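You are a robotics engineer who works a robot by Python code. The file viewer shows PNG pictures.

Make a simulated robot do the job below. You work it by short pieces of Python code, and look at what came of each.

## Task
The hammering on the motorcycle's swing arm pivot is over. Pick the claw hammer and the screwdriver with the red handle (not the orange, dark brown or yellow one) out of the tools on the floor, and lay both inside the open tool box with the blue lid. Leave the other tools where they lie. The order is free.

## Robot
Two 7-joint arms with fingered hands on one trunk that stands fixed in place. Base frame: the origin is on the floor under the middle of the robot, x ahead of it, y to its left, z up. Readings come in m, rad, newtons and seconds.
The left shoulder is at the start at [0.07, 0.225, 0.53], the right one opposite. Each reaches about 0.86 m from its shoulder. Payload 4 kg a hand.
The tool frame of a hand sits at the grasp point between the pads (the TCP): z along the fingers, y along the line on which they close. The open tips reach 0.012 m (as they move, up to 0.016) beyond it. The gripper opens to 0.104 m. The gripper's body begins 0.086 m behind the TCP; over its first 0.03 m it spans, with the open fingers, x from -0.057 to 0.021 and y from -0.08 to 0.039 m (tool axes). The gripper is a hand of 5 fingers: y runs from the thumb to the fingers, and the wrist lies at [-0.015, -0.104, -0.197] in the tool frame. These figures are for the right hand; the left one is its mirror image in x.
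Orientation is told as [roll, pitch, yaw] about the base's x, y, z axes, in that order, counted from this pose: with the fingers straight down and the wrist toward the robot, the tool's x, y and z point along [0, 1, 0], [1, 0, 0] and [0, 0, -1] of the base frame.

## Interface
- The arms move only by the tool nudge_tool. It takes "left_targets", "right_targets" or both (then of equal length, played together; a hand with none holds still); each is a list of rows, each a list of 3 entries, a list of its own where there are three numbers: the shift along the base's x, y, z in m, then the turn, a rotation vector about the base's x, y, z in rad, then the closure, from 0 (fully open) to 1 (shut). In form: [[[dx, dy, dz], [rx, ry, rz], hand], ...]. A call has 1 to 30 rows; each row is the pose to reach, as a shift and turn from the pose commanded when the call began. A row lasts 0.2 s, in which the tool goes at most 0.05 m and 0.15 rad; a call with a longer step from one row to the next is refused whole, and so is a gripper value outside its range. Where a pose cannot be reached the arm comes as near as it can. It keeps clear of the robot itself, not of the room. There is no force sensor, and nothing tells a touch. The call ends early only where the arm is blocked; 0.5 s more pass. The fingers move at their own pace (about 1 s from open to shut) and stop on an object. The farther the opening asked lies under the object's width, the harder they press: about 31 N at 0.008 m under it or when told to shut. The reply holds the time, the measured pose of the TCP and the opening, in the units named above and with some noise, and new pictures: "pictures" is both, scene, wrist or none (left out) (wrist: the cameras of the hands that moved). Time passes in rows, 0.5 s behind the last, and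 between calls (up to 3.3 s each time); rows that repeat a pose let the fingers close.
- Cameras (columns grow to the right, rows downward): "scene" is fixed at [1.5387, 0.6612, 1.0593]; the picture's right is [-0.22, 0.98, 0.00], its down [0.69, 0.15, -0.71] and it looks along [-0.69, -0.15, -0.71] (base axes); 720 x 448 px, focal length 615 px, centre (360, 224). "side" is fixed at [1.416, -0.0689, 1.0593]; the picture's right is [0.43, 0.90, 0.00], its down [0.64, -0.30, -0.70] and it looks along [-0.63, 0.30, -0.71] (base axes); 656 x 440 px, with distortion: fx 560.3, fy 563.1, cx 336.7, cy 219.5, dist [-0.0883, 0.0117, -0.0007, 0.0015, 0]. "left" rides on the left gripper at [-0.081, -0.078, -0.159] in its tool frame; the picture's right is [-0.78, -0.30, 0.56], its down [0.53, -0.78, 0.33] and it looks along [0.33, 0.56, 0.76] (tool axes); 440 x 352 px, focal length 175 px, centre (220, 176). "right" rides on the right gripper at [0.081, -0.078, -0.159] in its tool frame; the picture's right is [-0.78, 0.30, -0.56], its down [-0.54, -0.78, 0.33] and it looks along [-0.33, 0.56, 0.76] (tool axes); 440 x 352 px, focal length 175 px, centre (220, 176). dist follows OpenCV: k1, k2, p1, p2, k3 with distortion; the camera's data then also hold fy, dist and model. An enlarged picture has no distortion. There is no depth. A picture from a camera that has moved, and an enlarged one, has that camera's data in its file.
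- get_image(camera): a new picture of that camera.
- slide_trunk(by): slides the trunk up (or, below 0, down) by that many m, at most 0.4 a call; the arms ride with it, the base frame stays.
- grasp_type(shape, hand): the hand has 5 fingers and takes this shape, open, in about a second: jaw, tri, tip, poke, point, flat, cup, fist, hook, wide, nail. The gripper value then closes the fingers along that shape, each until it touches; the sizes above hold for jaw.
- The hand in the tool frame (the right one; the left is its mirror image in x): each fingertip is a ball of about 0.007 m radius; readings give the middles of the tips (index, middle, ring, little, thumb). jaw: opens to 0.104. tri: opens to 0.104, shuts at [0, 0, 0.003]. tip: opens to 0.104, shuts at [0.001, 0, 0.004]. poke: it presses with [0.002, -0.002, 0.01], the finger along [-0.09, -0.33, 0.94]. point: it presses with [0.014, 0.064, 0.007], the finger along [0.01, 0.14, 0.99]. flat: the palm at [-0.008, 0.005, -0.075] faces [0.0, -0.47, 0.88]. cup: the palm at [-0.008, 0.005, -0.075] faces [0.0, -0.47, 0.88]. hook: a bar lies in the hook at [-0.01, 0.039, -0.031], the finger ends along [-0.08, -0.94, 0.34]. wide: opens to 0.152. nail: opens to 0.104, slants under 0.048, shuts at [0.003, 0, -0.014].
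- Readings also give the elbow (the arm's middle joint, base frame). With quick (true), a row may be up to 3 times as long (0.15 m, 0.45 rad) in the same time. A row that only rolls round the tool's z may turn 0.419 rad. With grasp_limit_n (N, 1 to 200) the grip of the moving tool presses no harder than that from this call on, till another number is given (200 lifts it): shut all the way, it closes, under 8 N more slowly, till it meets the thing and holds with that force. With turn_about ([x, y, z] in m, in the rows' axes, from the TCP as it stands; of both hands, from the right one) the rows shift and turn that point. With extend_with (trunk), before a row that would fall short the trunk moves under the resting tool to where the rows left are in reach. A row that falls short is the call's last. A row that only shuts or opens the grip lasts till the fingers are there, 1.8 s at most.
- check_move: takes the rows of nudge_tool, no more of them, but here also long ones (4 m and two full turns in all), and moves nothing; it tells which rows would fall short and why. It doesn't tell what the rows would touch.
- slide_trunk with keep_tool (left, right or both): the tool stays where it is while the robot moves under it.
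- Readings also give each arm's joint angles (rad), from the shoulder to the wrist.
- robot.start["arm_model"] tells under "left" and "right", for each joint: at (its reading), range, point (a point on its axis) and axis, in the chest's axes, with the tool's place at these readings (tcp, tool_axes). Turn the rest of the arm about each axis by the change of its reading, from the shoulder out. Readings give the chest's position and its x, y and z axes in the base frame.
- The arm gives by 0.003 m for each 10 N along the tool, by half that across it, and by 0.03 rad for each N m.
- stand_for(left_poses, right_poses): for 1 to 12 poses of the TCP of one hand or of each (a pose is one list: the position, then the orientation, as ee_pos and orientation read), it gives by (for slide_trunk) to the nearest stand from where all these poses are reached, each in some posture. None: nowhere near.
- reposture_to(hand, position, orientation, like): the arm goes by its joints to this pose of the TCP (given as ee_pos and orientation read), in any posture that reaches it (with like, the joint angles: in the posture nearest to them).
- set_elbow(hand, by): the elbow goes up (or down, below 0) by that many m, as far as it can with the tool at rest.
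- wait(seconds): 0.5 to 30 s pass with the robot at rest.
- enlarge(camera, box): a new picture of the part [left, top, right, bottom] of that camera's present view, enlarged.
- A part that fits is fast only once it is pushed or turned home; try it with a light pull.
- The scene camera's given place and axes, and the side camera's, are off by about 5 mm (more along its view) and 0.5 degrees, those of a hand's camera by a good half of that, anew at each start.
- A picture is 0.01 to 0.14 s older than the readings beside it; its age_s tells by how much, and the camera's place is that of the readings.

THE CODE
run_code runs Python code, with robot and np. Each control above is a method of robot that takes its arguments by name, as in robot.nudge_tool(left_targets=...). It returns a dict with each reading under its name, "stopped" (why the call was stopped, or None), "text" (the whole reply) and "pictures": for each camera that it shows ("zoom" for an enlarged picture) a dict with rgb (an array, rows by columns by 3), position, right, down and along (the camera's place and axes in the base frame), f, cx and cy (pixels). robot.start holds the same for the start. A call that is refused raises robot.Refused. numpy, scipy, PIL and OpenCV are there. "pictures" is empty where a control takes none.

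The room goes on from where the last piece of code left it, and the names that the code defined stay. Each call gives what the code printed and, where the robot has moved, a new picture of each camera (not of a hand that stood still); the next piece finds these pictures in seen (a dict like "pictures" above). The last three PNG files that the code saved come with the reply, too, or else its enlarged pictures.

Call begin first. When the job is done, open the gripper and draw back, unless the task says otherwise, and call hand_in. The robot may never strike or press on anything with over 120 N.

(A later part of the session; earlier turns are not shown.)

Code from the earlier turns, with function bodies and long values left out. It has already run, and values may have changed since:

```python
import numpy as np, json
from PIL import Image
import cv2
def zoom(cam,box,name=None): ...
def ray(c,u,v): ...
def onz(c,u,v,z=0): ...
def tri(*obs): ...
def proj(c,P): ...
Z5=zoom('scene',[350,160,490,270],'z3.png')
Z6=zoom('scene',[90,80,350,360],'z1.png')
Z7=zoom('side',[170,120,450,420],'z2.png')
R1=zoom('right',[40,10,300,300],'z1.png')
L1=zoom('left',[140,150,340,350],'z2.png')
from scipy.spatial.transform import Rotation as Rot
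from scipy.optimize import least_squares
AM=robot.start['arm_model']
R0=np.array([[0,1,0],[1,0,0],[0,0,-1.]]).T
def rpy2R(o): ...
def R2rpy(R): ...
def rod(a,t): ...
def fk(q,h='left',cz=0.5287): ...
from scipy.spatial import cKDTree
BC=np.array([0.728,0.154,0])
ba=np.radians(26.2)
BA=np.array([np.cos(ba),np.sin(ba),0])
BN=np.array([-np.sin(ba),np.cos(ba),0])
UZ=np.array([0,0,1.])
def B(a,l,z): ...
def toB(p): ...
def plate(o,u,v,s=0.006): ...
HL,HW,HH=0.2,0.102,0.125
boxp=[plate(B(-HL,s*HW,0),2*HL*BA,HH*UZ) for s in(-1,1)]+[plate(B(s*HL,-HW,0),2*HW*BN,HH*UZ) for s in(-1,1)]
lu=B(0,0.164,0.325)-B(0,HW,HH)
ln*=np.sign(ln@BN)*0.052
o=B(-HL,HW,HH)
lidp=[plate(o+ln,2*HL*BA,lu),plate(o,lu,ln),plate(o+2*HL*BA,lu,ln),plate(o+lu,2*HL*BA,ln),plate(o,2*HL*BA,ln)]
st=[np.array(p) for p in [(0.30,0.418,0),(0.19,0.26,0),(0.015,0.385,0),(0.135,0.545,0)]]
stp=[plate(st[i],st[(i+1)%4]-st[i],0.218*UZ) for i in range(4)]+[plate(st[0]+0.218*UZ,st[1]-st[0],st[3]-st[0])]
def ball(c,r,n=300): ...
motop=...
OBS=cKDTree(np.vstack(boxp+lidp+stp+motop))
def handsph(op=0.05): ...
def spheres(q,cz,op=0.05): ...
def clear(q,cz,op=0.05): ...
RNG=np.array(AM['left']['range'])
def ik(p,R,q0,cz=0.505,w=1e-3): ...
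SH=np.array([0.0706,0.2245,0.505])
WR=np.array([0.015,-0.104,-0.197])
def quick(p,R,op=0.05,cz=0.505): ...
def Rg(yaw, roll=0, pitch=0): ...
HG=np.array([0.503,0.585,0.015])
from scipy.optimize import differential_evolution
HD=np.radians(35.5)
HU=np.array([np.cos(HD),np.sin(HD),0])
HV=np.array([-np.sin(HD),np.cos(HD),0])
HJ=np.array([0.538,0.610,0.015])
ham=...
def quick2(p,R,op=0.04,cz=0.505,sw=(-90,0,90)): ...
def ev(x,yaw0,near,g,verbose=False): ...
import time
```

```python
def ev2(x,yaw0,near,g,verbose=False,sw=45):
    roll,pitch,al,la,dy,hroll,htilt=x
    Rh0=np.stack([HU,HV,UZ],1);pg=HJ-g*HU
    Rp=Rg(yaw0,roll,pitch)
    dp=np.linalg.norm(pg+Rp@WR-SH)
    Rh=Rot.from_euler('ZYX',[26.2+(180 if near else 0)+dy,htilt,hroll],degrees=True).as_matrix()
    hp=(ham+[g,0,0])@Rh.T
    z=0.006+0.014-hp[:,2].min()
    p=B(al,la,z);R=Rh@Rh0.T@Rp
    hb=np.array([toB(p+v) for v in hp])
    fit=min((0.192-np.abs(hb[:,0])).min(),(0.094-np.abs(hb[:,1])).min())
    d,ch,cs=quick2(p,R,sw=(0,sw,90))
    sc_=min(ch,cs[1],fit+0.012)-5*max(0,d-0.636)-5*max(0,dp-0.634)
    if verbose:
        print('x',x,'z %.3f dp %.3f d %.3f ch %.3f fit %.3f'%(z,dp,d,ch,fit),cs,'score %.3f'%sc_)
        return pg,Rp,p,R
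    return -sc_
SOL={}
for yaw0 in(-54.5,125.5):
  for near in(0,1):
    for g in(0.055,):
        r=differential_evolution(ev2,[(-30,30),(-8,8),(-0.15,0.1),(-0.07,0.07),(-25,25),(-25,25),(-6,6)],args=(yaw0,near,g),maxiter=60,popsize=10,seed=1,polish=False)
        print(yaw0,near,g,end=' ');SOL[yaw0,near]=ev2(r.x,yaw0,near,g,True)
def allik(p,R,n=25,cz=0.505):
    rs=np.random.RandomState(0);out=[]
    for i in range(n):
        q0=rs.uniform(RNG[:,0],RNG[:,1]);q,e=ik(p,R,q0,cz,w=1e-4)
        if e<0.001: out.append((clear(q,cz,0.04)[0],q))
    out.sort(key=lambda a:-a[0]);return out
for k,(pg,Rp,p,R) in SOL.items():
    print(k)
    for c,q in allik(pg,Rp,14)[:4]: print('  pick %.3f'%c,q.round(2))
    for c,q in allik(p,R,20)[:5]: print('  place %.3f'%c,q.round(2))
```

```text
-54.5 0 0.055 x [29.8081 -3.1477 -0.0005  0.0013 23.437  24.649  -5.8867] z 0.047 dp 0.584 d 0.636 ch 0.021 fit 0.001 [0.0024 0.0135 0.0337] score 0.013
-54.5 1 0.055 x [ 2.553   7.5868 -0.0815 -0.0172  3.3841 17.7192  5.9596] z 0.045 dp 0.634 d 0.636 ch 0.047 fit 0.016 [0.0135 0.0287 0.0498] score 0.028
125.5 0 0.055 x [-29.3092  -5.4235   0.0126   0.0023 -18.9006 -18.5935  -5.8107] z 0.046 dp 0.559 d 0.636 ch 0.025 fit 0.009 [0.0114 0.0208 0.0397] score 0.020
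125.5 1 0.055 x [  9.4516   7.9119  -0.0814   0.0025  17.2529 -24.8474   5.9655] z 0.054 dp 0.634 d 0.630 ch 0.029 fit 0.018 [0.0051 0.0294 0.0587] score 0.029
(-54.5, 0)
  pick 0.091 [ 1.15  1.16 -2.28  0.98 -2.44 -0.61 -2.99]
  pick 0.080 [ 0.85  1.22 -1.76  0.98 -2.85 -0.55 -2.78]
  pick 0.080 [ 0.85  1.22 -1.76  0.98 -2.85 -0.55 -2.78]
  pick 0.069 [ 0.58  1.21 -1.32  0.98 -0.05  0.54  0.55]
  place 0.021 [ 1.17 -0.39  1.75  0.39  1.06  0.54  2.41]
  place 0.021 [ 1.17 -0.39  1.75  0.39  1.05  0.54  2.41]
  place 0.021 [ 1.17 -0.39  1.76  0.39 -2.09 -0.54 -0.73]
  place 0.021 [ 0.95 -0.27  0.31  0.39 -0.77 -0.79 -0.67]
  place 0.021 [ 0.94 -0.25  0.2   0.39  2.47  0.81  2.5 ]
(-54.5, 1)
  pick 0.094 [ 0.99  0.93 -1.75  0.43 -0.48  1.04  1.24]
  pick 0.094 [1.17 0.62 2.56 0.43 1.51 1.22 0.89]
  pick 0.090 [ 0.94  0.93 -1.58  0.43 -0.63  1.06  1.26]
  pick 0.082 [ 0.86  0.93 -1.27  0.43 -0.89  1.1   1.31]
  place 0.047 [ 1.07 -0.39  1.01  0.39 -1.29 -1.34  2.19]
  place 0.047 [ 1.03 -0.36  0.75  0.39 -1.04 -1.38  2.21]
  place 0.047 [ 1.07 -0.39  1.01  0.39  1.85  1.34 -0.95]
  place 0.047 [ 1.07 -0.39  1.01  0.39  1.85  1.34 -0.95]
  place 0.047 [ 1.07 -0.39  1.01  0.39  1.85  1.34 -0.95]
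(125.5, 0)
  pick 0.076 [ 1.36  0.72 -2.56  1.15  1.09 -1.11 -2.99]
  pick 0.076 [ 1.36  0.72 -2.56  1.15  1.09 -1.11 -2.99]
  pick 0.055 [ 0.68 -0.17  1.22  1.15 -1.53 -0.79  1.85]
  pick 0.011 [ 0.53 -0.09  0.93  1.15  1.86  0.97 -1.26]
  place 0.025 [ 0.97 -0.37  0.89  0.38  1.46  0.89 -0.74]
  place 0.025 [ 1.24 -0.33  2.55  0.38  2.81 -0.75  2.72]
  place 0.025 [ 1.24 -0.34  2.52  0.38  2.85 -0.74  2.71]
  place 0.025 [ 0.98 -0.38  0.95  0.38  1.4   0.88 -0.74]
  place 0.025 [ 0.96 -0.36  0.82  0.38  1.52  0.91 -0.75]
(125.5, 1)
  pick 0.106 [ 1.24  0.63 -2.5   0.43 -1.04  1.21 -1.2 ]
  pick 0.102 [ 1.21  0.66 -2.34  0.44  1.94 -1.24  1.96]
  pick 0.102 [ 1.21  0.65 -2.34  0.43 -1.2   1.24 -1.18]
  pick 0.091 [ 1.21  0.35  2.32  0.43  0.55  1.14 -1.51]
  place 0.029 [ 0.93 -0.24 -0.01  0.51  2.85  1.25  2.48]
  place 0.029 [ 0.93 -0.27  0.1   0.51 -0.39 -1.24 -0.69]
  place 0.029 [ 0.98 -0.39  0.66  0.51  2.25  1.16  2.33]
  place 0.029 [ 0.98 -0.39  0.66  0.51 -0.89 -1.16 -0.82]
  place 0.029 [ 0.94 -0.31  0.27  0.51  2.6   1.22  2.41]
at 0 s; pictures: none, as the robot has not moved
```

```python
ST=dict(robot.start);GR={'left':0.0,'right':0.0}
def upd(r):
    for k,v in r.items():
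        if k not in('pictures','text'): ST[k]=v
    return r
def pose(h): return np.array(ST[h+'_ee_pos']),rpy2R(ST[h+'_orientation'])
def rows_to(h,wps,v=0.03,w=0.1,grip=None,p0=None,R0_=None):
    pa,Ra=pose(h)
    if p0 is not None: pa,Ra=p0,R0_
    p,R=pa,Ra;rows=[];g=GR[h] if grip is None else grip;ab=[]
    for pt,Rt in wps:
        pt=np.array(pt,float);rv=Rot.from_matrix(Rt@R.T).as_rotvec()
        n=max(1,int(np.ceil(max(np.linalg.norm(pt-p)/v,np.linalg.norm(rv)/w))))
        for i in range(1,n+1):
            s=i/n;pi=p+s*(pt-p);Ri=Rot.from_rotvec(s*rv).as_matrix()@R
            rows.append([(pi-pa).tolist(),Rot.from_matrix(Ri@Ra.T).as_rotvec().tolist(),float(g)]);ab.append((pi,Ri))
        p,R=pt,Rt
    return rows,ab
def show(h='left'):
    q=np.array(ST[h+'_joint angles']);cz=ST['chest position'][2]
    s='%s p %s rpy %s w %.4f q %s elbow %s cz %.3f'%(h,np.array(ST[h+'_ee_pos']),np.degrees(ST[h+'_orientation']).round(1),ST[h+'_grip_width'],q.round(2),np.array(ST[h+'_elbow']),cz)
    if h=='left': s+=' clear %.3f/%d'%clear(q,cz,ST['left_grip_width'])
    print(s,'STOP:' if ST['stopped'] else '',ST['stopped'] or '')
def go(h,wps,v=0.03,w=0.1,grip=None,**kw):
    rows,ab=rows_to(h,wps,v,w,grip)
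    if grip is not None: GR[h]=grip
    assert len(rows)<=30,len(rows)
    r=upd(robot.nudge_tool(**{h+'_targets':rows},**kw));show(h);return r
def chk(h,wps,v=0.05,w=0.15):
    rows,ab=rows_to(h,wps,v,w);r=robot.check_move(**{h+'_targets':rows});print(r['text']);return r
chk('right',[((0.58,-0.02,0.30),Rg(0)),((0.52,-0.24,0.33),Rg(50))])
r=go('right',[((0.58,-0.02,0.30),Rg(0)),((0.52,-0.24,0.33),Rg(50))]);print(r['text'])
r=upd(robot.slide_trunk(by=-0.025));print(r['text'])
```

```text
right hand would fall short: row 9 (row 9: joint 7 at its end (1 is at the shoulder); short by 0.034 m and 0.14 rad; another posture of the arm reaches the last pose; with extend_with the robot looks for a place from which the rows are in reach)
right fingertips at the last pose, as now bent (base frame): [[0.554, -0.192, 0.328], [0.567, -0.202, 0.327], [0.58, -0.213, 0.331], [0.591, -0.224, 0.35], [0.483, -0.286, 0.33]]
right p [ 0.528 -0.207  0.327] rpy [ 0.1 -0.1 42.6] w 0.1036 q [ 1.82  1.07 -1.91  1.93 -1.58  0.78 -3.01] elbow [ 0.2429 -0.5039  0.5713] cz 0.533  
time_s: 3.3
left_ee_pos: [0.3718, 0.4926, 0.2764]
left_orientation: [0.0, 0.0, 0.0]
left_grip_width: 0.1037
left_shape: jaw
left_fingertips: [[-0.0059, 0.0576, 0.0036], [0.0109, 0.0588, 0.005], [0.0282, 0.0601, -0.0005], [0.0434, 0.0573, -0.0194], [-0.0005, -0.0596, 0.0021]]
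left_joint angles: [-0.356, 0.768, 0.805, 2.117, 1.052, -1.503, -0.082]
left_elbow: [0.003, 0.4673, 0.3147]
right_ee_pos: [0.528, -0.207, 0.327]
right_orientation: [0.001, -0.002, 0.743]
right_grip_width: 0.1036
right_shape: jaw
right_fingertips: [[0.0051, 0.058, 0.0033], [-0.0114, 0.059, 0.004], [-0.028, 0.0592, 0.0001], [-0.0429, 0.0564, -0.0185], [0.0002, -0.0586, 0.0023]]
right_joint angles: [1.824, 1.068, -1.908, 1.93, -1.576, 0.778, -3.009]
right_elbow: [0.2429, -0.5039, 0.5713]
right hand out of reach, approached as far as the arm can: row 13 (row 13: joint 7 at its end (1 is at the shoulder); short by 0.008 m and 0.035 rad)
right joints allow a turn about the tool's z of: [6.109, 0.0]
trunk travel left (down, up): [-0.025, 0.915]
chest position: [-0.0007, 0.0003, 0.5327]
chest axes: [[1.0, 0.0001, 0.0001], [-0.0001, 1.0, 0.0002], [-0.0001, -0.0002, 1.0]]
time_s: 4.3
left_ee_pos: [0.3713, 0.4931, 0.2519]
left_orientation: [0.0, 0.0, 0.0]
left_grip_width: 0.1037
left_shape: jaw
left_fingertips: [[-0.0059, 0.0576, 0.0036], [0.0109, 0.0588, 0.005], [0.0282, 0.0601, -0.0005], [0.0434, 0.0573, -0.0194], [-0.0005, -0.0596, 0.0021]]
left_joint angles: [-0.356, 0.768, 0.803, 2.115, 1.052, -1.503, -0.082]
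left_elbow: [0.0036, 0.4671, 0.2901]
right_ee_pos: [0.53, -0.2085, 0.3027]
right_orientation: [0.002, 0.002, 0.743]
right_grip_width: 0.1036
right_shape: jaw
right_fingertips: [[0.0051, 0.058, 0.0033], [-0.0114, 0.059, 0.004], [-0.028, 0.0592, 0.0001], [-0.0429, 0.0564, -0.0185], [0.0002, -0.0586, 0.0023]]
right_joint angles: [1.834, 1.065, -1.922, 1.93, -1.573, 0.775, -3.009]
right_elbow: [0.2414, -0.5061, 0.5483]
trunk travel left (down, up): [0.0, 0.94]
chest position: [0.0009, -0.0003, 0.5067]
chest axes: [[1.0, 0.0, -0.0001], [0.0, 1.0, -0.0001], [0.0001, 0.0001, 1.0]]
at 4 s; pictures: scene, right, left, side
```

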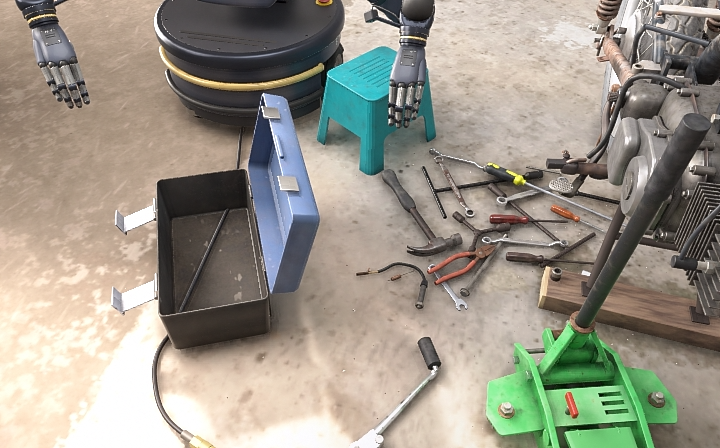

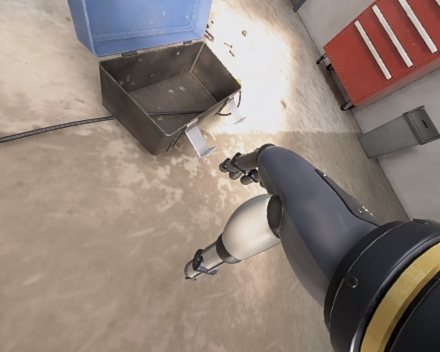

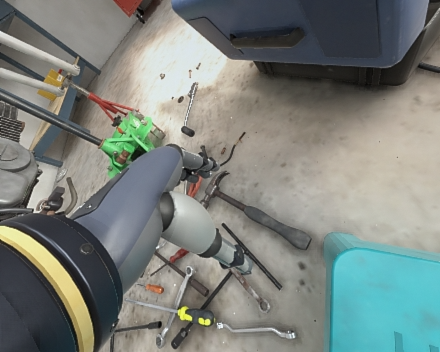

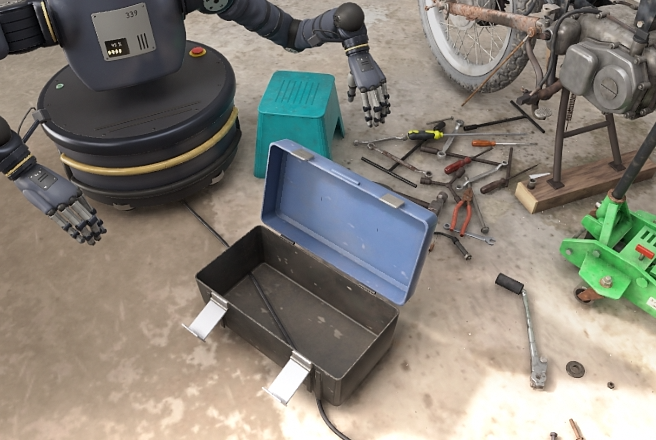

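```python
r=upd(robot.set_elbow(hand='left',by=0.12));show()
Rp=Rg(-54.5,8,3)
pg=HJ-0.06*HU
print(quick2(pg,Rp,cz=0.5067))
chk('left',[(pg+[0,0,0.2],Rp),(pg,Rp)])
```

```text
left p [0.3715 0.493  0.252 ] rpy [0. 0. 0.] w 0.1041 q [-0.9   1.05  0.97  2.12  1.23 -1.09  0.12] elbow [-0.0438  0.5185  0.4037] cz 0.504 clear 0.065/27  
(np.float64(0.6205159703227685), np.float64(0.13744070745770334), array([0.004 , 0.0683, 0.1239]))
every row is in reach
left fingertips at the last pose, as now bent (base frame): [[0.518, 0.524, 0.007], [0.532, 0.533, 0.009], [0.546, 0.542, 0.015], [0.555, 0.55, 0.036], [0.455, 0.623, 0.015]]
at 6 s; pictures: scene, side
```

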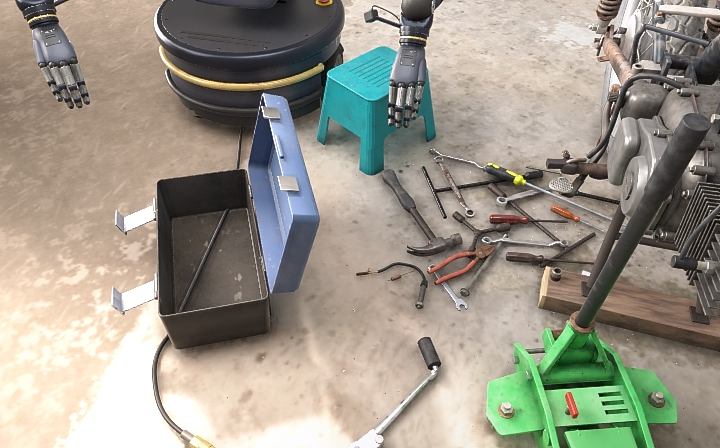

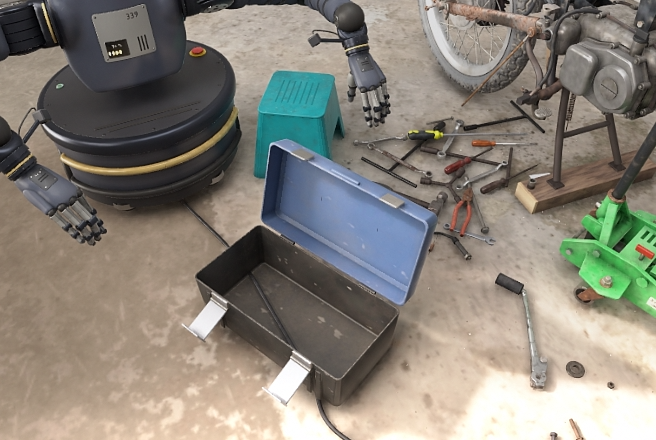

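```python
r=go('left',[(pg+[0,0,0.2],Rp)],grip=0.45)
print(r['text'])
L3=zoom('left',[110,110,370,320],'z1.png')
```

```text
left p [0.4891 0.5752 0.2138] rpy [  7.7   2.9 -54.7] w 0.0564 q [-1.02  1.83  0.48  1.16  2.62 -0.94 -1.67] elbow [0.1617 0.5381 0.5398] cz 0.505 clear 0.171/19  
time_s: 8.1
left_ee_pos: [0.4891, 0.5752, 0.2138]
left_orientation: [0.135, 0.05, -0.954]
left_grip_width: 0.0564
left_shape: jaw
left_fingertips: [[-0.0064, 0.0344, 0.0042], [0.0113, 0.036, 0.0031], [0.0271, 0.0357, -0.0004], [0.0421, 0.038, -0.0121], [-0.0006, -0.036, 0.0035]]
left_joint angles: [-1.023, 1.834, 0.485, 1.159, 2.621, -0.935, -1.669]
left_elbow: [0.1617, 0.5381, 0.5398]
right_ee_pos: [0.5288, -0.2089, 0.3006]
right_orientation: [0.002, 0.002, 0.743]
right_grip_width: 0.1036
right_shape: jaw
right_fingertips: [[0.0051, 0.058, 0.0033], [-0.0114, 0.059, 0.004], [-0.028, 0.0592, 0.0001], [-0.0429, 0.0564, -0.0185], [0.0002, -0.0586, 0.0023]]
right_joint angles: [1.836, 1.065, -1.922, 1.93, -1.571, 0.775, -3.009]
right_elbow: [0.244, -0.5047, 0.5459]
left joints allow a turn about the tool's z of: [0.349, -0.698]
trunk travel left (down, up): [0.0, 0.94]
chest position: [0.0007, -0.0002, 0.5055]
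chest axes: [[1.0, 0.0001, -0.0003], [-0.0001, 1.0, -0.0001], [0.0003, 0.0001, 1.0]]
at 8 s; pictures: scene, left, side, z1.png
```

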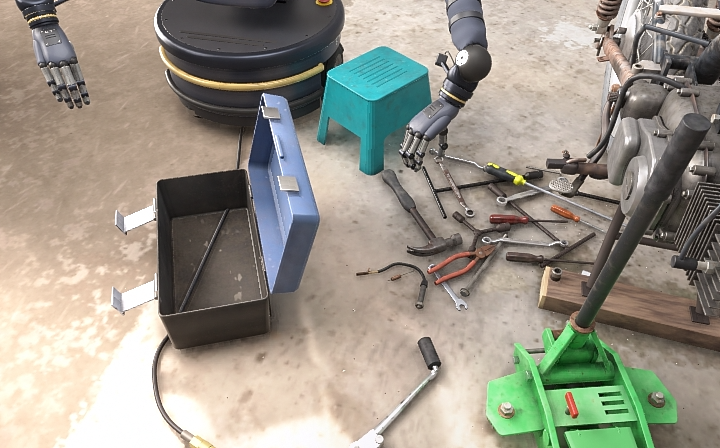

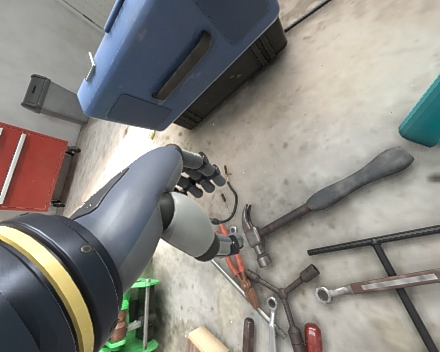

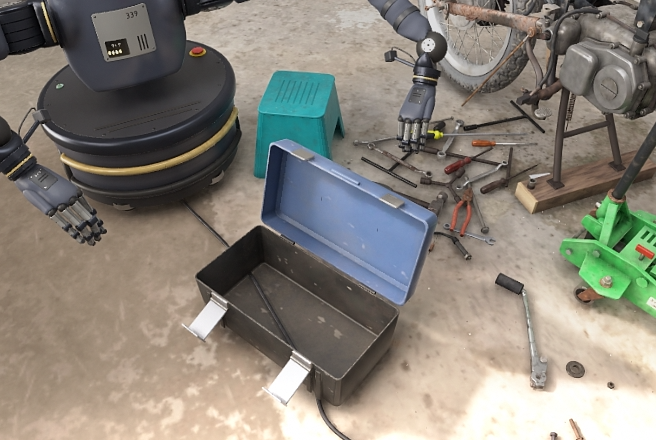

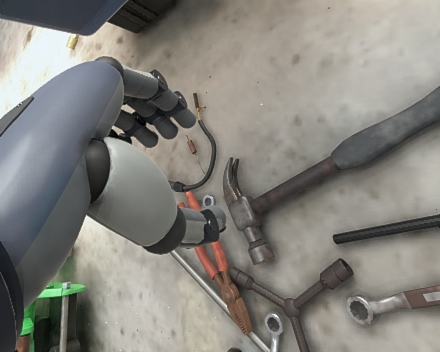

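```python
for n,a,b,c in [('gripend',(330,203),(239,107),(335,162)),('headjoint',(412,325),(188,79),(256,206)),('face',(528,322),(163,102),(264,260)),('claw',(307,365),(208,45),(234,158)),('Tend2',(463,236),(198,132),(335,239))]:
    print(n,tri((Z5,*a),(L1,*b),(L3,*c)),tri((L1,*b),(L3,*c)),onz(L3,*c,0.015))
def ik3(p,R,q0,j3,cz=0.505):
    def f(q):
        a,b,_=fk(q,'left',cz);return np.r_[(a-p),0.2*Rot.from_matrix(b@R.T).as_rotvec(),0.02*(q[2]-j3)]
    r=least_squares(f,np.clip(q0,RNG[:,0]+.02,RNG[:,1]-.02),bounds=(RNG[:,0]+.01,RNG[:,1]-.01))
    return r.x,np.linalg.norm(r.fun[:6])
print('hover')
for j3 in(-2,-1.6,-1.2,-0.8,-0.4,0):
    q,e=ik3(pg+[0,0,0.2],Rp,np.array([0.7,1.1,j3,1.1,0.9-j3,-1.1,-1.9]),j3);print(j3,q.round(2),'%.4f'%e,clear(q,.505),fk(q,'left',.505)[2][3])
print('pick')
for j3 in(-2,-1.6,-1.2,-0.8,-0.4,0):
    q,e=ik3(pg,Rp,np.array([0.7,1.1,j3,.6,0.9-j3,-1.1,-1.9]),j3);print(j3,q.round(2),'%.4f'%e,clear(q,.505),fk(q,'left',.505)[2][3])
def placepose(al,la,dy,hroll,htilt,g=0.06,Rp_=None):
    Rh0=np.stack([HU,HV,UZ],1)
    Rh=Rot.from_euler('ZYX',[206.2+dy,htilt,hroll],degrees=True).as_matrix()
    hp=(ham+[g,0,0])@Rh.T;z=0.02-hp[:,2].min();p=B(al,la,z)
    return p,Rh@Rh0.T@(Rp if Rp_ is None else Rp_),np.array([toB(p+v) for v in hp])
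for args in[(-0.078,-0.01,5,24,6),(-0.078,-0.01,5,28,8)]:
    p,R,hb=placepose(*args);print(args,p,np.degrees(R2rpy(R)),quick2(p,R));print(hb)
    for j3 in(-1.5,-1,-0.5,0,0.5,1):
        q,e=ik3(p,R,np.array([1,-.3,j3,.4,-0.3-j3,-1.3,2.2]),j3);print(j3,q.round(2),'%.4f'%e,clear(q,.505,0.03),fk(q,'left',.505)[2][3])
```

```text
gripend (array([0.451 , 0.5494, 0.0247]), [0.0017708956216756677, 0.003986706208116274, 0.0034713228163911597]) (array([0.4572, 0.5513, 0.0061]), [3.0085044732289993e-05, 3.008504473234163e-05]) [0.455  0.5519 0.015 ]
headjoint (array([0.5374, 0.6113, 0.0223]), [0.001016747607697789, 0.003173346963822052, 0.0028874176154869338]) (array([0.547 , 0.6161, 0.0048]), [0.0003153135824502616, 0.0003153135824502824]) [0.5422 0.6149 0.015 ]
face (array([0.523 , 0.6714, 0.023 ]), [0.005064300844054672, 0.004511255556781491, 0.0008834167572336287]) (array([0.5286, 0.6732, 0.0127]), [0.001384484454834514, 0.0013844844548346075]) [0.5261 0.6728 0.015 ]
claw (array([0.5766, 0.557 , 0.0172]), [0.0012078908620535718, 0.003694875491882628, 0.0033483307078983303]) (array([0.587 , 0.5589, 0.0012]), [0.00176618056685563, 0.0017661805668556438]) [0.5806 0.5593 0.015 ]
Tend2 (array([0.4511, 0.6292, 0.0149]), [0.0020685431339669573, 0.0028543618553128042, 0.0010881904513987315]) (array([0.4547, 0.6318, 0.0039]), [0.00046610602511564317, 0.00046610602511573657]) [0.4516 0.6302 0.015 ]
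hover
-2 [ 1.67  1.41 -2.    1.17  2.33 -1.02 -1.52] 0.0000 (np.float64(0.17198221369305383), 19) [0.1423 0.5472 0.5043]
-1.6 [ 1.35  1.42 -1.6   1.17  2.23 -1.06 -1.48] 0.0000 (np.float64(0.17198221369089983), 19) [0.138  0.5477 0.4896]
-1.2 [ 1.03  1.41 -1.2   1.17  2.13 -1.11 -1.45] 0.0000 (np.float64(0.17198221369091948), 19) [0.1349 0.5473 0.4749]
-0.8 [ 0.72  1.38 -0.8   1.17  2.02 -1.16 -1.41] 0.0000 (np.float64(0.1719822128597332), 19) [0.1324 0.5455 0.4563]
-0.4 [ 0.48  1.29 -0.4   1.17  1.85 -1.27 -1.37] 0.0000 (np.float64(0.14661013805079876), 8) [0.132  0.5397 0.4266]
0 [ 0.37  1.11  0.    1.17  1.55 -1.47 -1.34] 0.0000 (np.float64(0.09483508327813073), 8) [0.1431 0.5195 0.3748]
pick
-2 [ 1.    1.05 -1.84  0.65  2.85 -0.88 -2.05] 0.0008 (np.float64(0.1032856287336395), 11) [0.2199 0.5013 0.4034]
-1.6 [ 0.9   1.06 -1.6   0.64  2.67 -0.91 -1.99] 0.0000 (np.float64(0.09457988742584292), 11) [0.2112 0.5018 0.393 ]
-1.2 [ 0.74  1.04 -1.2   0.64  2.36 -0.96 -1.9 ] 0.0000 (np.float64(0.07932573399325119), 11) [0.1987 0.5    0.3748]
-0.8 [ 0.59  0.99 -0.8   0.64  2.05 -1.04 -1.83] 0.0000 (np.float64(0.061578249350231685), 11) [0.1896 0.4932 0.3537]
-0.4 [ 0.49  0.91 -0.4   0.64  1.71 -1.14 -1.8 ] 0.0000 (np.float64(0.04118023874921278), 10) [0.1859 0.48   0.33  ]
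0 [ 0.46  0.79 -0.    0.64  1.35 -1.27 -1.8 ] 0.0000 (np.float64(0.019361975450383317), 10) [0.191  0.4594 0.3061]
(-0.078, -0.01, 5, 24, 6) [0.6624 0.1106 0.0528] [  1.2724  26.8402 118.1513] (np.float64(0.6393766449522368), np.float64(0.04271683265413373), array([0.0222, 0.0118, 0.0322]))
[[-0.1749 -0.0708  0.0654]
 [-0.1472 -0.0683  0.0683]
 [-0.1771 -0.0187  0.0423]
 [-0.1685  0.0142  0.0292]
 [-0.1379  0.0453  0.02  ]
 [ 0.1178 -0.0075  0.0798]
 [ 0.1166  0.0217  0.0669]]
-1.5 [ 1.19 -0.06 -1.5   0.27  1.27 -1.37  2.43] 0.0000 (np.float64(0.009044125055642463), 12) [0.3755 0.1844 0.3839]
-1 [ 1.12 -0.08 -1.    0.27  0.77 -1.43  2.4 ] 0.0000 (np.float64(0.009429050794007153), 12) [0.3707 0.1807 0.3737]
-0.5 [ 1.08 -0.13 -0.5   0.27  0.27 -1.47  2.33] 0.0000 (np.float64(0.013571712737210855), 12) [0.3663 0.172  0.3669]
0 [ 1.06 -0.19  0.    0.27 -0.22 -1.47  2.26] 0.0000 (np.float64(0.02017450460088823), 12) [0.3632 0.1608 0.3652]
0.5 [ 1.08 -0.26  0.5   0.27 -0.71 -1.44  2.2 ] 0.0000 (np.float64(0.02741870292346469), 12) [0.3624 0.1498 0.369 ]
1 [ 1.12 -0.3   1.    0.27 -1.19 -1.38  2.16] 0.0000 (np.float64(0.03354984297344738), 12) [0.3638 0.1418 0.3769]
(-0.078, -0.01, 5, 28, 8) [0.6624 0.1106 0.0588] [ -1.3113  30.6655 116.4198] (np.float64(0.6223732574577622), np.float64(0.04184646531093757), array([ 0.012 , -0.0166,  0.0481]))
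[[-0.176  -0.0691  0.0713]
 [-0.1484 -0.0667  0.0752]
 [-0.1766 -0.0186  0.0448]
 [-0.1672  0.0132  0.03  ]
 [-0.136   0.0434  0.02  ]
 [ 0.1165 -0.0072  0.0936]
 [ 0.1162  0.0212  0.0787]]
-1.5 [ 1.18  0.11 -1.5   0.61  1.24 -1.35  2.59] 0.0000 (np.float64(-0.026494153350293898), 12) [0.3758 0.2415 0.3793]
-1 [ 1.04  0.07 -1.    0.61  0.77 -1.48  2.5 ] 0.0000 (np.float64(-0.024529967793496716), 12) [0.3603 0.2294 0.346 ]
-0.5 [ 0.93 -0.04 -0.5   0.61  0.28 -1.56  2.37] 0.0000 (np.float64(-0.007116436553577292), 12) [0.3456 0.2003 0.3233]
0 [ 0.9  -0.19  0.    0.61 -0.22 -1.56  2.2 ] 0.0000 (np.float64(0.015925435347008916), 12) [0.336  0.1618 0.3183]
0.5 [ 0.93 -0.33  0.5   0.61 -0.7  -1.49  2.06] 0.0000 (np.float64(0.03529955554852672), 13) [0.3341 0.1254 0.3319]
1 [ 1.02 -0.39  0.86  0.56 -1.02 -1.41  2.01] 0.0028 (np.float64(0.04326023509205776), 28) [0.3423 0.1127 0.3535]
at 8 s; pictures: none, as the robot has not moved
```

```python
HJ=np.array([0.541,0.6135,0.015]);HD=np.radians(35.7);HU=np.array([np.cos(HD),np.sin(HD),0]);HV=np.array([-np.sin(HD),np.cos(HD),0])
g=0.058;pg=HJ-g*HU
for roll,pitch in[(0,12),(2,12),(4,12),(6,12),(2,15)]:
    print(roll,pitch,quick2(pg,Rg(-54.3,roll,pitch)))
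def ev3(x,Rp_,verbose=False):
    p,R,hb=placepose(*x,g=g,Rp_=Rp_)
    fit=min((0.192-np.abs(hb[:,0])).min(),(0.094-np.abs(hb[:,1])).min())
    d,ch,cs=quick2(p,R,sw=(-90,-120))
    s=min(ch,cs.mean(),fit+0.02)-5*max(0,d-0.635)-0.0002*abs(x[3])-0.0005*abs(x[4])
    if verbose: print(x,'z %.3f d %.3f ch %.3f fit %.3f'%(p[2],d,ch,fit),cs,np.degrees(R2rpy(R)))
    return -s
for roll in(0,3):
    Rp=Rg(-54.3,roll,12)
    r=differential_evolution(ev3,[(-0.15,0.1),(-0.07,0.07),(-25,25),(-25,25),(-6,6)],args=(Rp,),maxiter=60,popsize=10,seed=1,polish=False);ev3(r.x,Rp,True)
```

```text
0 12 (np.float64(0.6378067625386517), np.float64(0.15365915281954456), array([0.0521, 0.0796, 0.1042]))
2 12 (np.float64(0.6315197397247254), np.float64(0.1511393793464462), array([0.0321, 0.0791, 0.1195]))
4 12 (np.float64(0.6253484520108219), np.float64(0.14617720255773745), array([0.0187, 0.0783, 0.1274]))
6 12 (np.float64(0.6193039889631873), np.float64(0.14130375163829076), array([0.0084, 0.0772, 0.1329]))
2 15 (np.float64(0.6285345543505464), np.float64(0.14861541746212162), array([0.0267, 0.0807, 0.1252]))
[-0.0747 -0.0146  1.8028 13.1273  5.9786] z 0.041 d 0.635 ch 0.048 fit 0.020 [0.0333 0.0465] [ -6.5983  24.9812 115.2061]
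[-0.0788 -0.0181  1.6126 15.0541  5.9636] z 0.043 d 0.635 ch 0.048 fit 0.016 [0.0291 0.0423] [ -3.69    26.8958 114.7752]
at 8 s; pictures: none, as the robot has not moved
```

```python
Rp=Rg(-54.3,1.5,12)
q,e=ik3(pg+[0,0,0.2],Rp,np.array([0.7,1.3,-0.8,1.1,2,-1.1,-1.5]),-0.8);print(q,e)
r=upd(robot.reposture_to(hand='left',position=(pg+[0,0,0.2]).tolist(),orientation=R2rpy(Rp).tolist(),like=q.tolist()));show()
chk('left',[(pg+[0,0,0.07],Rp),(pg,Rp)])
r=go('left',[(pg+[0,0,0.07],Rp)],v=0.02,grip=0.55)
L4=zoom('left',[160,110,380,286],'z1.png')
Zs=zoom('scene',[370,170,490,270],'z2.png')
```

```text
[ 0.8818  1.2368 -0.8     1.0421  1.7428 -1.3954 -1.2748] 1.6408605824884623e-10
left p [0.4948 0.5795 0.2136] rpy [  1.5  12.  -54.1] w 0.0564 q [ 0.86  1.22 -0.75  1.04  1.71 -1.41 -1.27] elbow [0.1739 0.5316 0.4333] cz 0.505 clear 0.155/8  
every row is in reach
left fingertips at the last pose, as now bent (base frame): [[0.508, 0.549, 0.005], [0.522, 0.558, 0.006], [0.536, 0.567, 0.01], [0.55, 0.572, 0.021], [0.472, 0.609, 0.021]]
left p [0.4931 0.5798 0.085 ] rpy [  1.1  11.9 -54.5] w 0.0473 q [ 0.71  1.05 -0.74  0.79  1.71 -1.24 -1.48] elbow [0.198  0.505  0.3817] cz 0.505 clear 0.101/10
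at 14 s; pictures: scene, left, side, z1.png, z2.png
```

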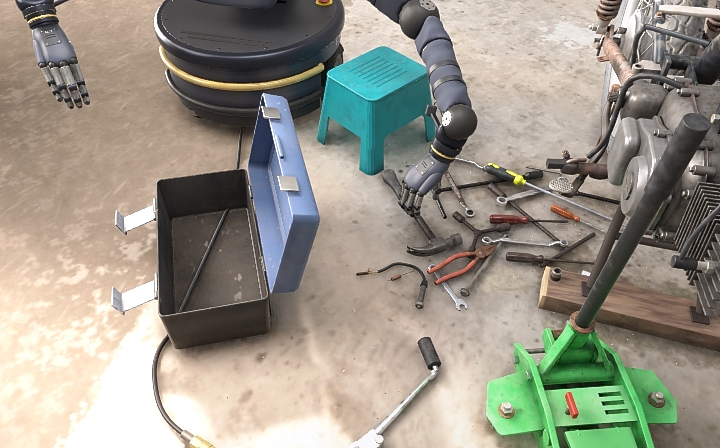

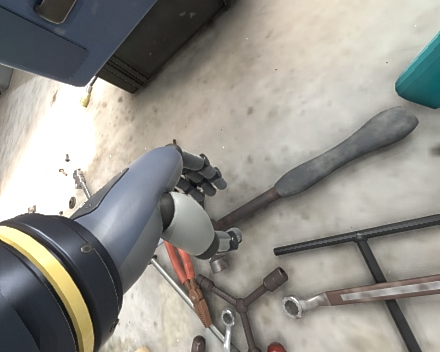

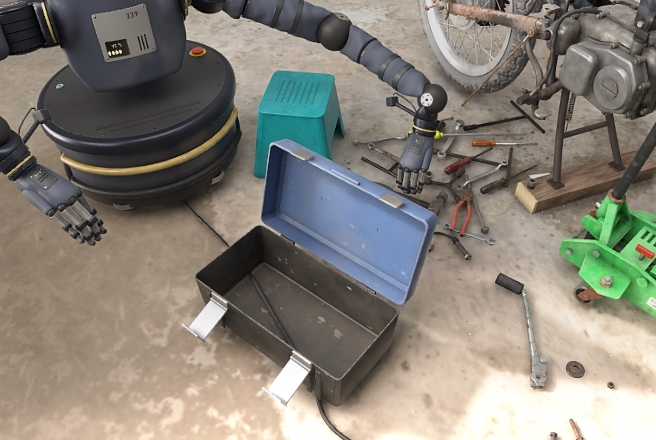

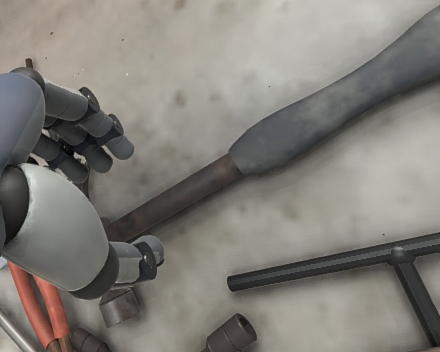

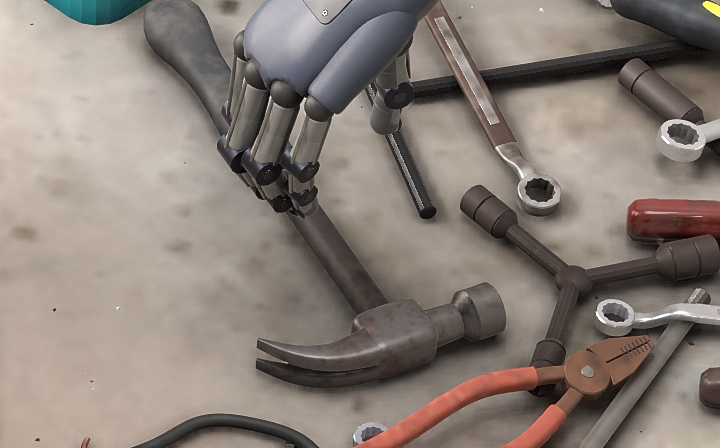

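```python
for z in(0.012,0.015,0.018):
    a=onz(L4,236,164,z);b=onz(L4,125,228,z);print(z,a,b,np.degrees(np.arctan2(*(b-a)[1::-1])),(a-HJ)@HV,(b-HJ)@HV,(a-HJ)@HU)
e1=onz(L4,229,153,0.015);e2=onz(L4,243,176,0.015);print('dia',np.linalg.norm(e1-e2))
print(tri((L4,236,164),(L3,335,162),(L1,239,107)))
def overlay(c,pts,name,sc=2,col=(255,0,0)):
    im=cv2.resize(np.ascontiguousarray(c['rgb']),None,fx=sc,fy=sc,interpolation=cv2.INTER_CUBIC)
    for u,v in proj(c,np.array(pts)): cv2.circle(im,(int(round(u*sc)),int(round(v*sc))),4,col,1)
    Image.fromarray(im).save(name)
tips=np.array(ST['left_fingertips']);p,R=pose('left')
overlay(L4,np.vstack([pg+[0,0,0.003]+tips@Rp.T,pg,p+tips@R.T]),'z1.png')
print(pg+[0,0,0.003]+tips@Rp.T)
```

```text
0.012 [0.4533 0.5526 0.012 ] [0.533  0.6089 0.012 ] 35.24013917354475 0.0017352651544442856 0.0009521438283850771 -0.10677552284003135
0.015 [0.4526 0.5528 0.015 ] [0.5313 0.6084 0.015 ] 35.240139173544776 0.002252783725075831 0.0014792555553179423 -0.10719976058661851
0.018 [0.452  0.5529 0.018 ] [0.5297 0.6079 0.018 ] 35.24013917354481 0.002770302295707293 0.0020063672822507182 -0.10762399833320574
dia 0.017727979018135668
(array([0.4562, 0.5516, 0.0064]), [0.0018231837760637854, 0.0008810426165473934, 0.0009529661309120291])
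[[0.5055 0.5527 0.008 ]
 [0.5206 0.5619 0.0085]
 [0.5342 0.5697 0.0116]
 [0.5477 0.5755 0.0241]
 [0.4759 0.605  0.0218]]
at 14 s; pictures: z1.png
```

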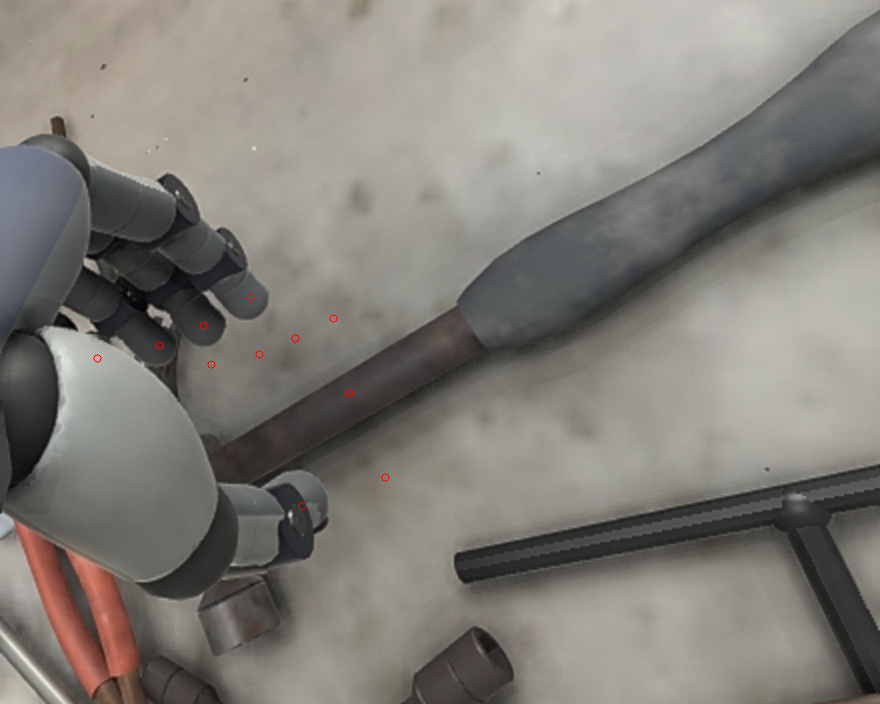

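```python
pg=HJ-g*HU+0.0015*HV;pg[2]=0
Rp=Rg(-54.6,1.5,12)
r=go('left',[(pg+[0,0,0.04],Rp)],v=0.015,grip=0.65)
r=go('left',[(pg+[0,0,0.0168],Rp)],v=0.008)
p,R=pose('left');print(p+np.array(ST['left_fingertips'])@R.T)
L5=zoom('left',[160,130,320,258],'z1.png')
Zs=zoom('scene',[380,190,480,270],'z2.png')
```

```text
left p [0.4939 0.5802 0.0408] rpy [  1.7  12.3 -54.4] w 0.0348 q [ 0.71  0.95 -0.74  0.63  1.69 -1.19 -1.59] elbow [0.2108 0.4855 0.3615] cz 0.505 clear 0.077/10  
left p [0.4916 0.5821 0.0174] rpy [  1.6  11.7 -54.5] w 0.0348 q [ 0.74  0.87 -0.73  0.46  1.69 -1.19 -1.7 ] elbow [0.231  0.4695 0.3504] cz 0.505 clear 0.066/10  
[[0.5013 0.5599 0.0082]
 [0.5144 0.5695 0.0091]
 [0.5283 0.5765 0.0128]
 [0.5432 0.5807 0.0247]
 [0.476  0.6034 0.0194]]
at 17 s; pictures: scene, left, side, z1.png, z2.png
```

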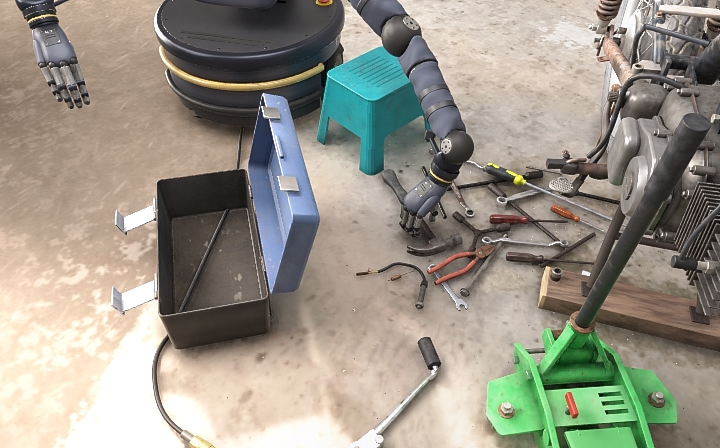

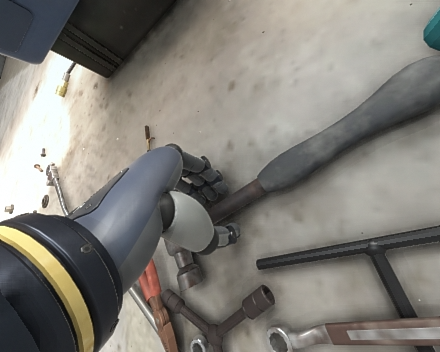

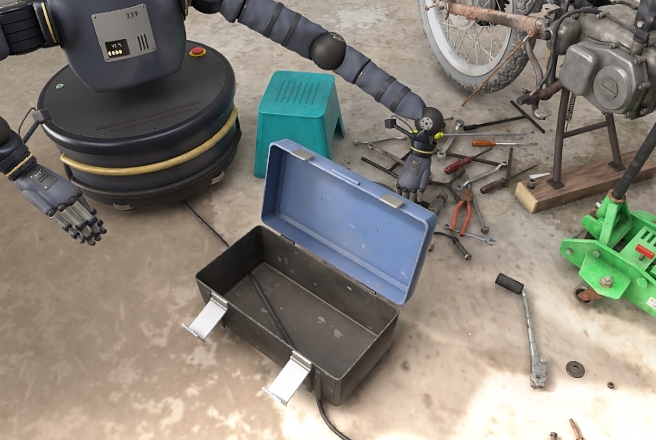

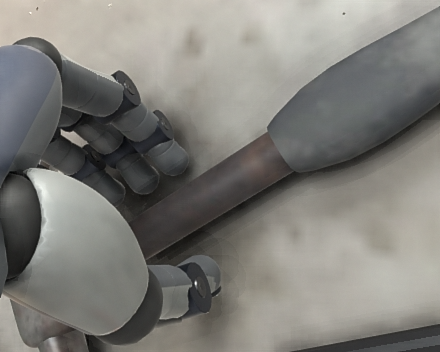

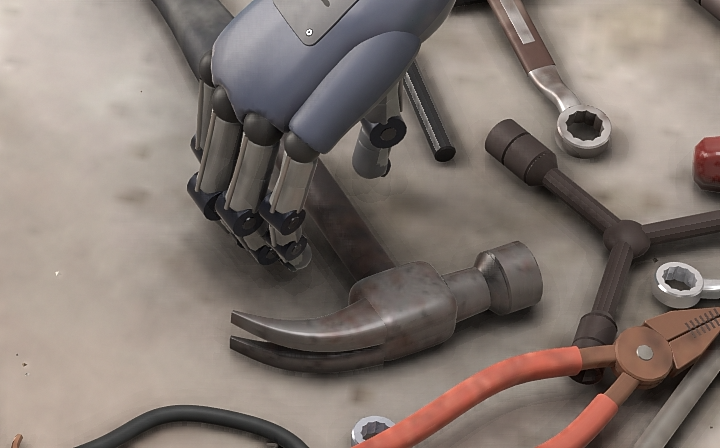

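```python
print(tri((L5,283,150),(L4,236,164),(L3,335,162)))
Z=[0,0,0]
r=upd(robot.nudge_tool(left_targets=[[[0,0,-0.0008],Z,0.70],[[0,0,-0.0016],Z,0.75],[[0,0,-0.002],Z,0.75],[[0,0,-0.002],Z,0.75]]));show()
r=upd(robot.nudge_tool(left_targets=[[Z,Z,1.0],[Z,Z,1.0],[Z,Z,1.0]]));GR['left']=1.0;show();print(ST['left_fingertips'])
L6=zoom('left',[160,130,320,258],'z1.png')
p,R=pose('left');PG_H,RG_H=p,R
r=go('left',[(p+[0,0,0.03],R)],v=0.006);print(ST['left_fingertips'])
L7=zoom('left',[160,130,320,258],'z2.png')
Zs=zoom('scene',[365,160,495,275],'z3.png')
```

```text
(array([0.4564, 0.5515, 0.0022]), [0.0007080510064313765, 0.0011383851800571532, 0.0017226448039686885])
left p [0.4931 0.5818 0.0167] rpy [  1.5  11.6 -54.4] w 0.0260 q [ 0.75  0.86 -0.73  0.44  1.68 -1.19 -1.71] elbow [0.2347 0.4663 0.3523] cz 0.505 clear 0.066/10  
left p [0.4927 0.5822 0.0163] rpy [  1.5  11.6 -55. ] w 0.0095 q [ 0.76  0.86 -0.73  0.43  1.68 -1.2  -1.73] elbow [0.2359 0.4654 0.3515] cz 0.505 clear 0.066/10  
[[-0.0089, 0.0133, 0.0034], [0.0105, 0.0129, 0.0041], [0.0268, 0.0129, 0.0], [0.0429, 0.0086, -0.0125], [-0.0009, -0.0121, 0.0018]]
left p [0.4939 0.5813 0.0463] rpy [  1.4  11.8 -54.8] w 0.0085 q [ 0.73  0.96 -0.77  0.63  1.72 -1.2  -1.6 ] elbow [0.2159 0.4866 0.3667] cz 0.505 clear 0.081/10  
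[[-0.0084, 0.0132, 0.0043], [0.0105, 0.0129, 0.0041], [0.0265, 0.0114, 0.0011], [0.0432, 0.0082, -0.0126], [-0.0025, -0.012, 0.0019]]
at 22 s; pictures: scene, left, side, z1.png, z2.png, z3.png
```

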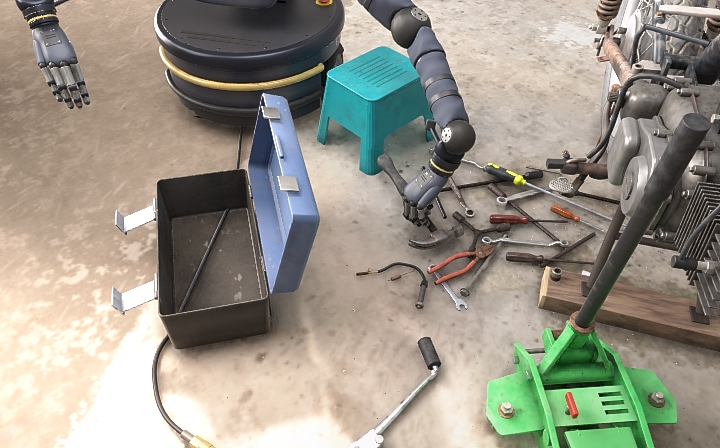

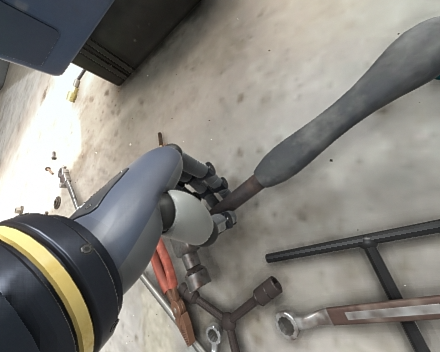

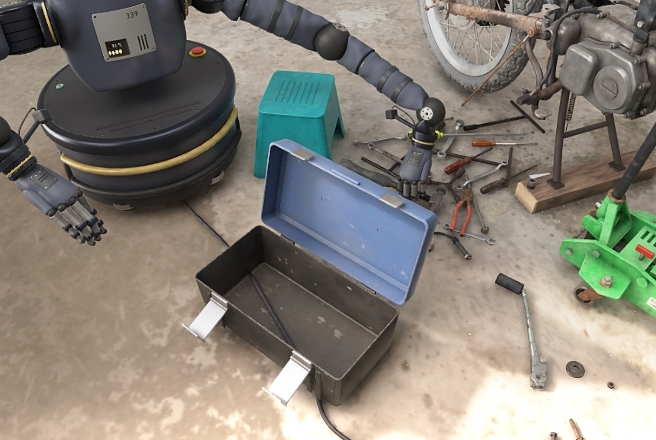

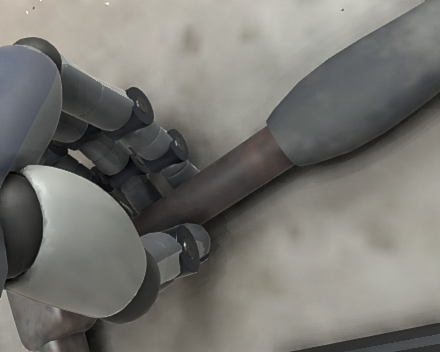

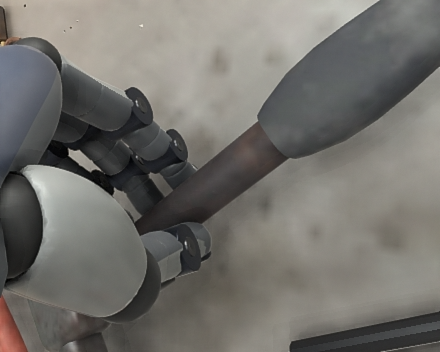

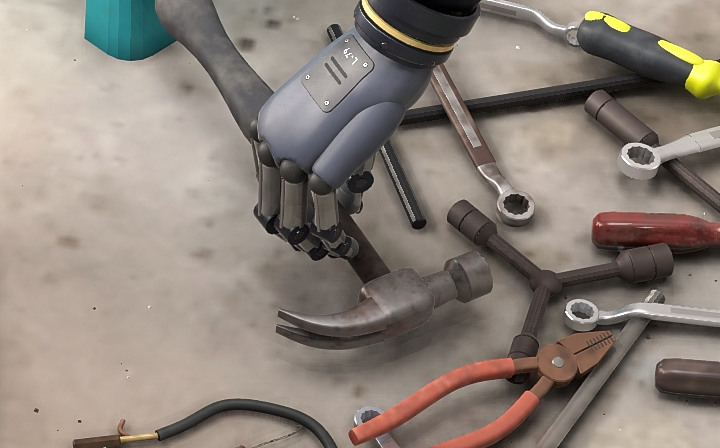

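```python
La=zoom('left',[190,0,440,260])
r=upd(robot.wait(seconds=3));show();print(ST['left_fingertips'])
Lb=zoom('left',[190,0,440,260])
Image.fromarray(np.hstack([La['rgb'],Lb['rgb']])).save('z1.png')
Zs=zoom('scene',[355,140,495,275],'z2.png')
Zd=zoom('side',[330,130,470,240],'z3.png')
```

```text
left p [0.4934 0.5815 0.046 ] rpy [  1.3  11.8 -54.8] w 0.0076 q [ 0.73  0.96 -0.77  0.63  1.72 -1.2  -1.6 ] elbow [0.2139 0.4865 0.3659] cz 0.505 clear 0.081/10  
[[-0.0064, 0.0132, 0.0039], [0.0095, 0.0139, 0.005], [0.0273, 0.0106, -0.0002], [0.0432, 0.0082, -0.0126], [0.001, -0.0121, 0.0015]]
at 25 s; pictures: scene, side, z1.png, z2.png, z3.png
```

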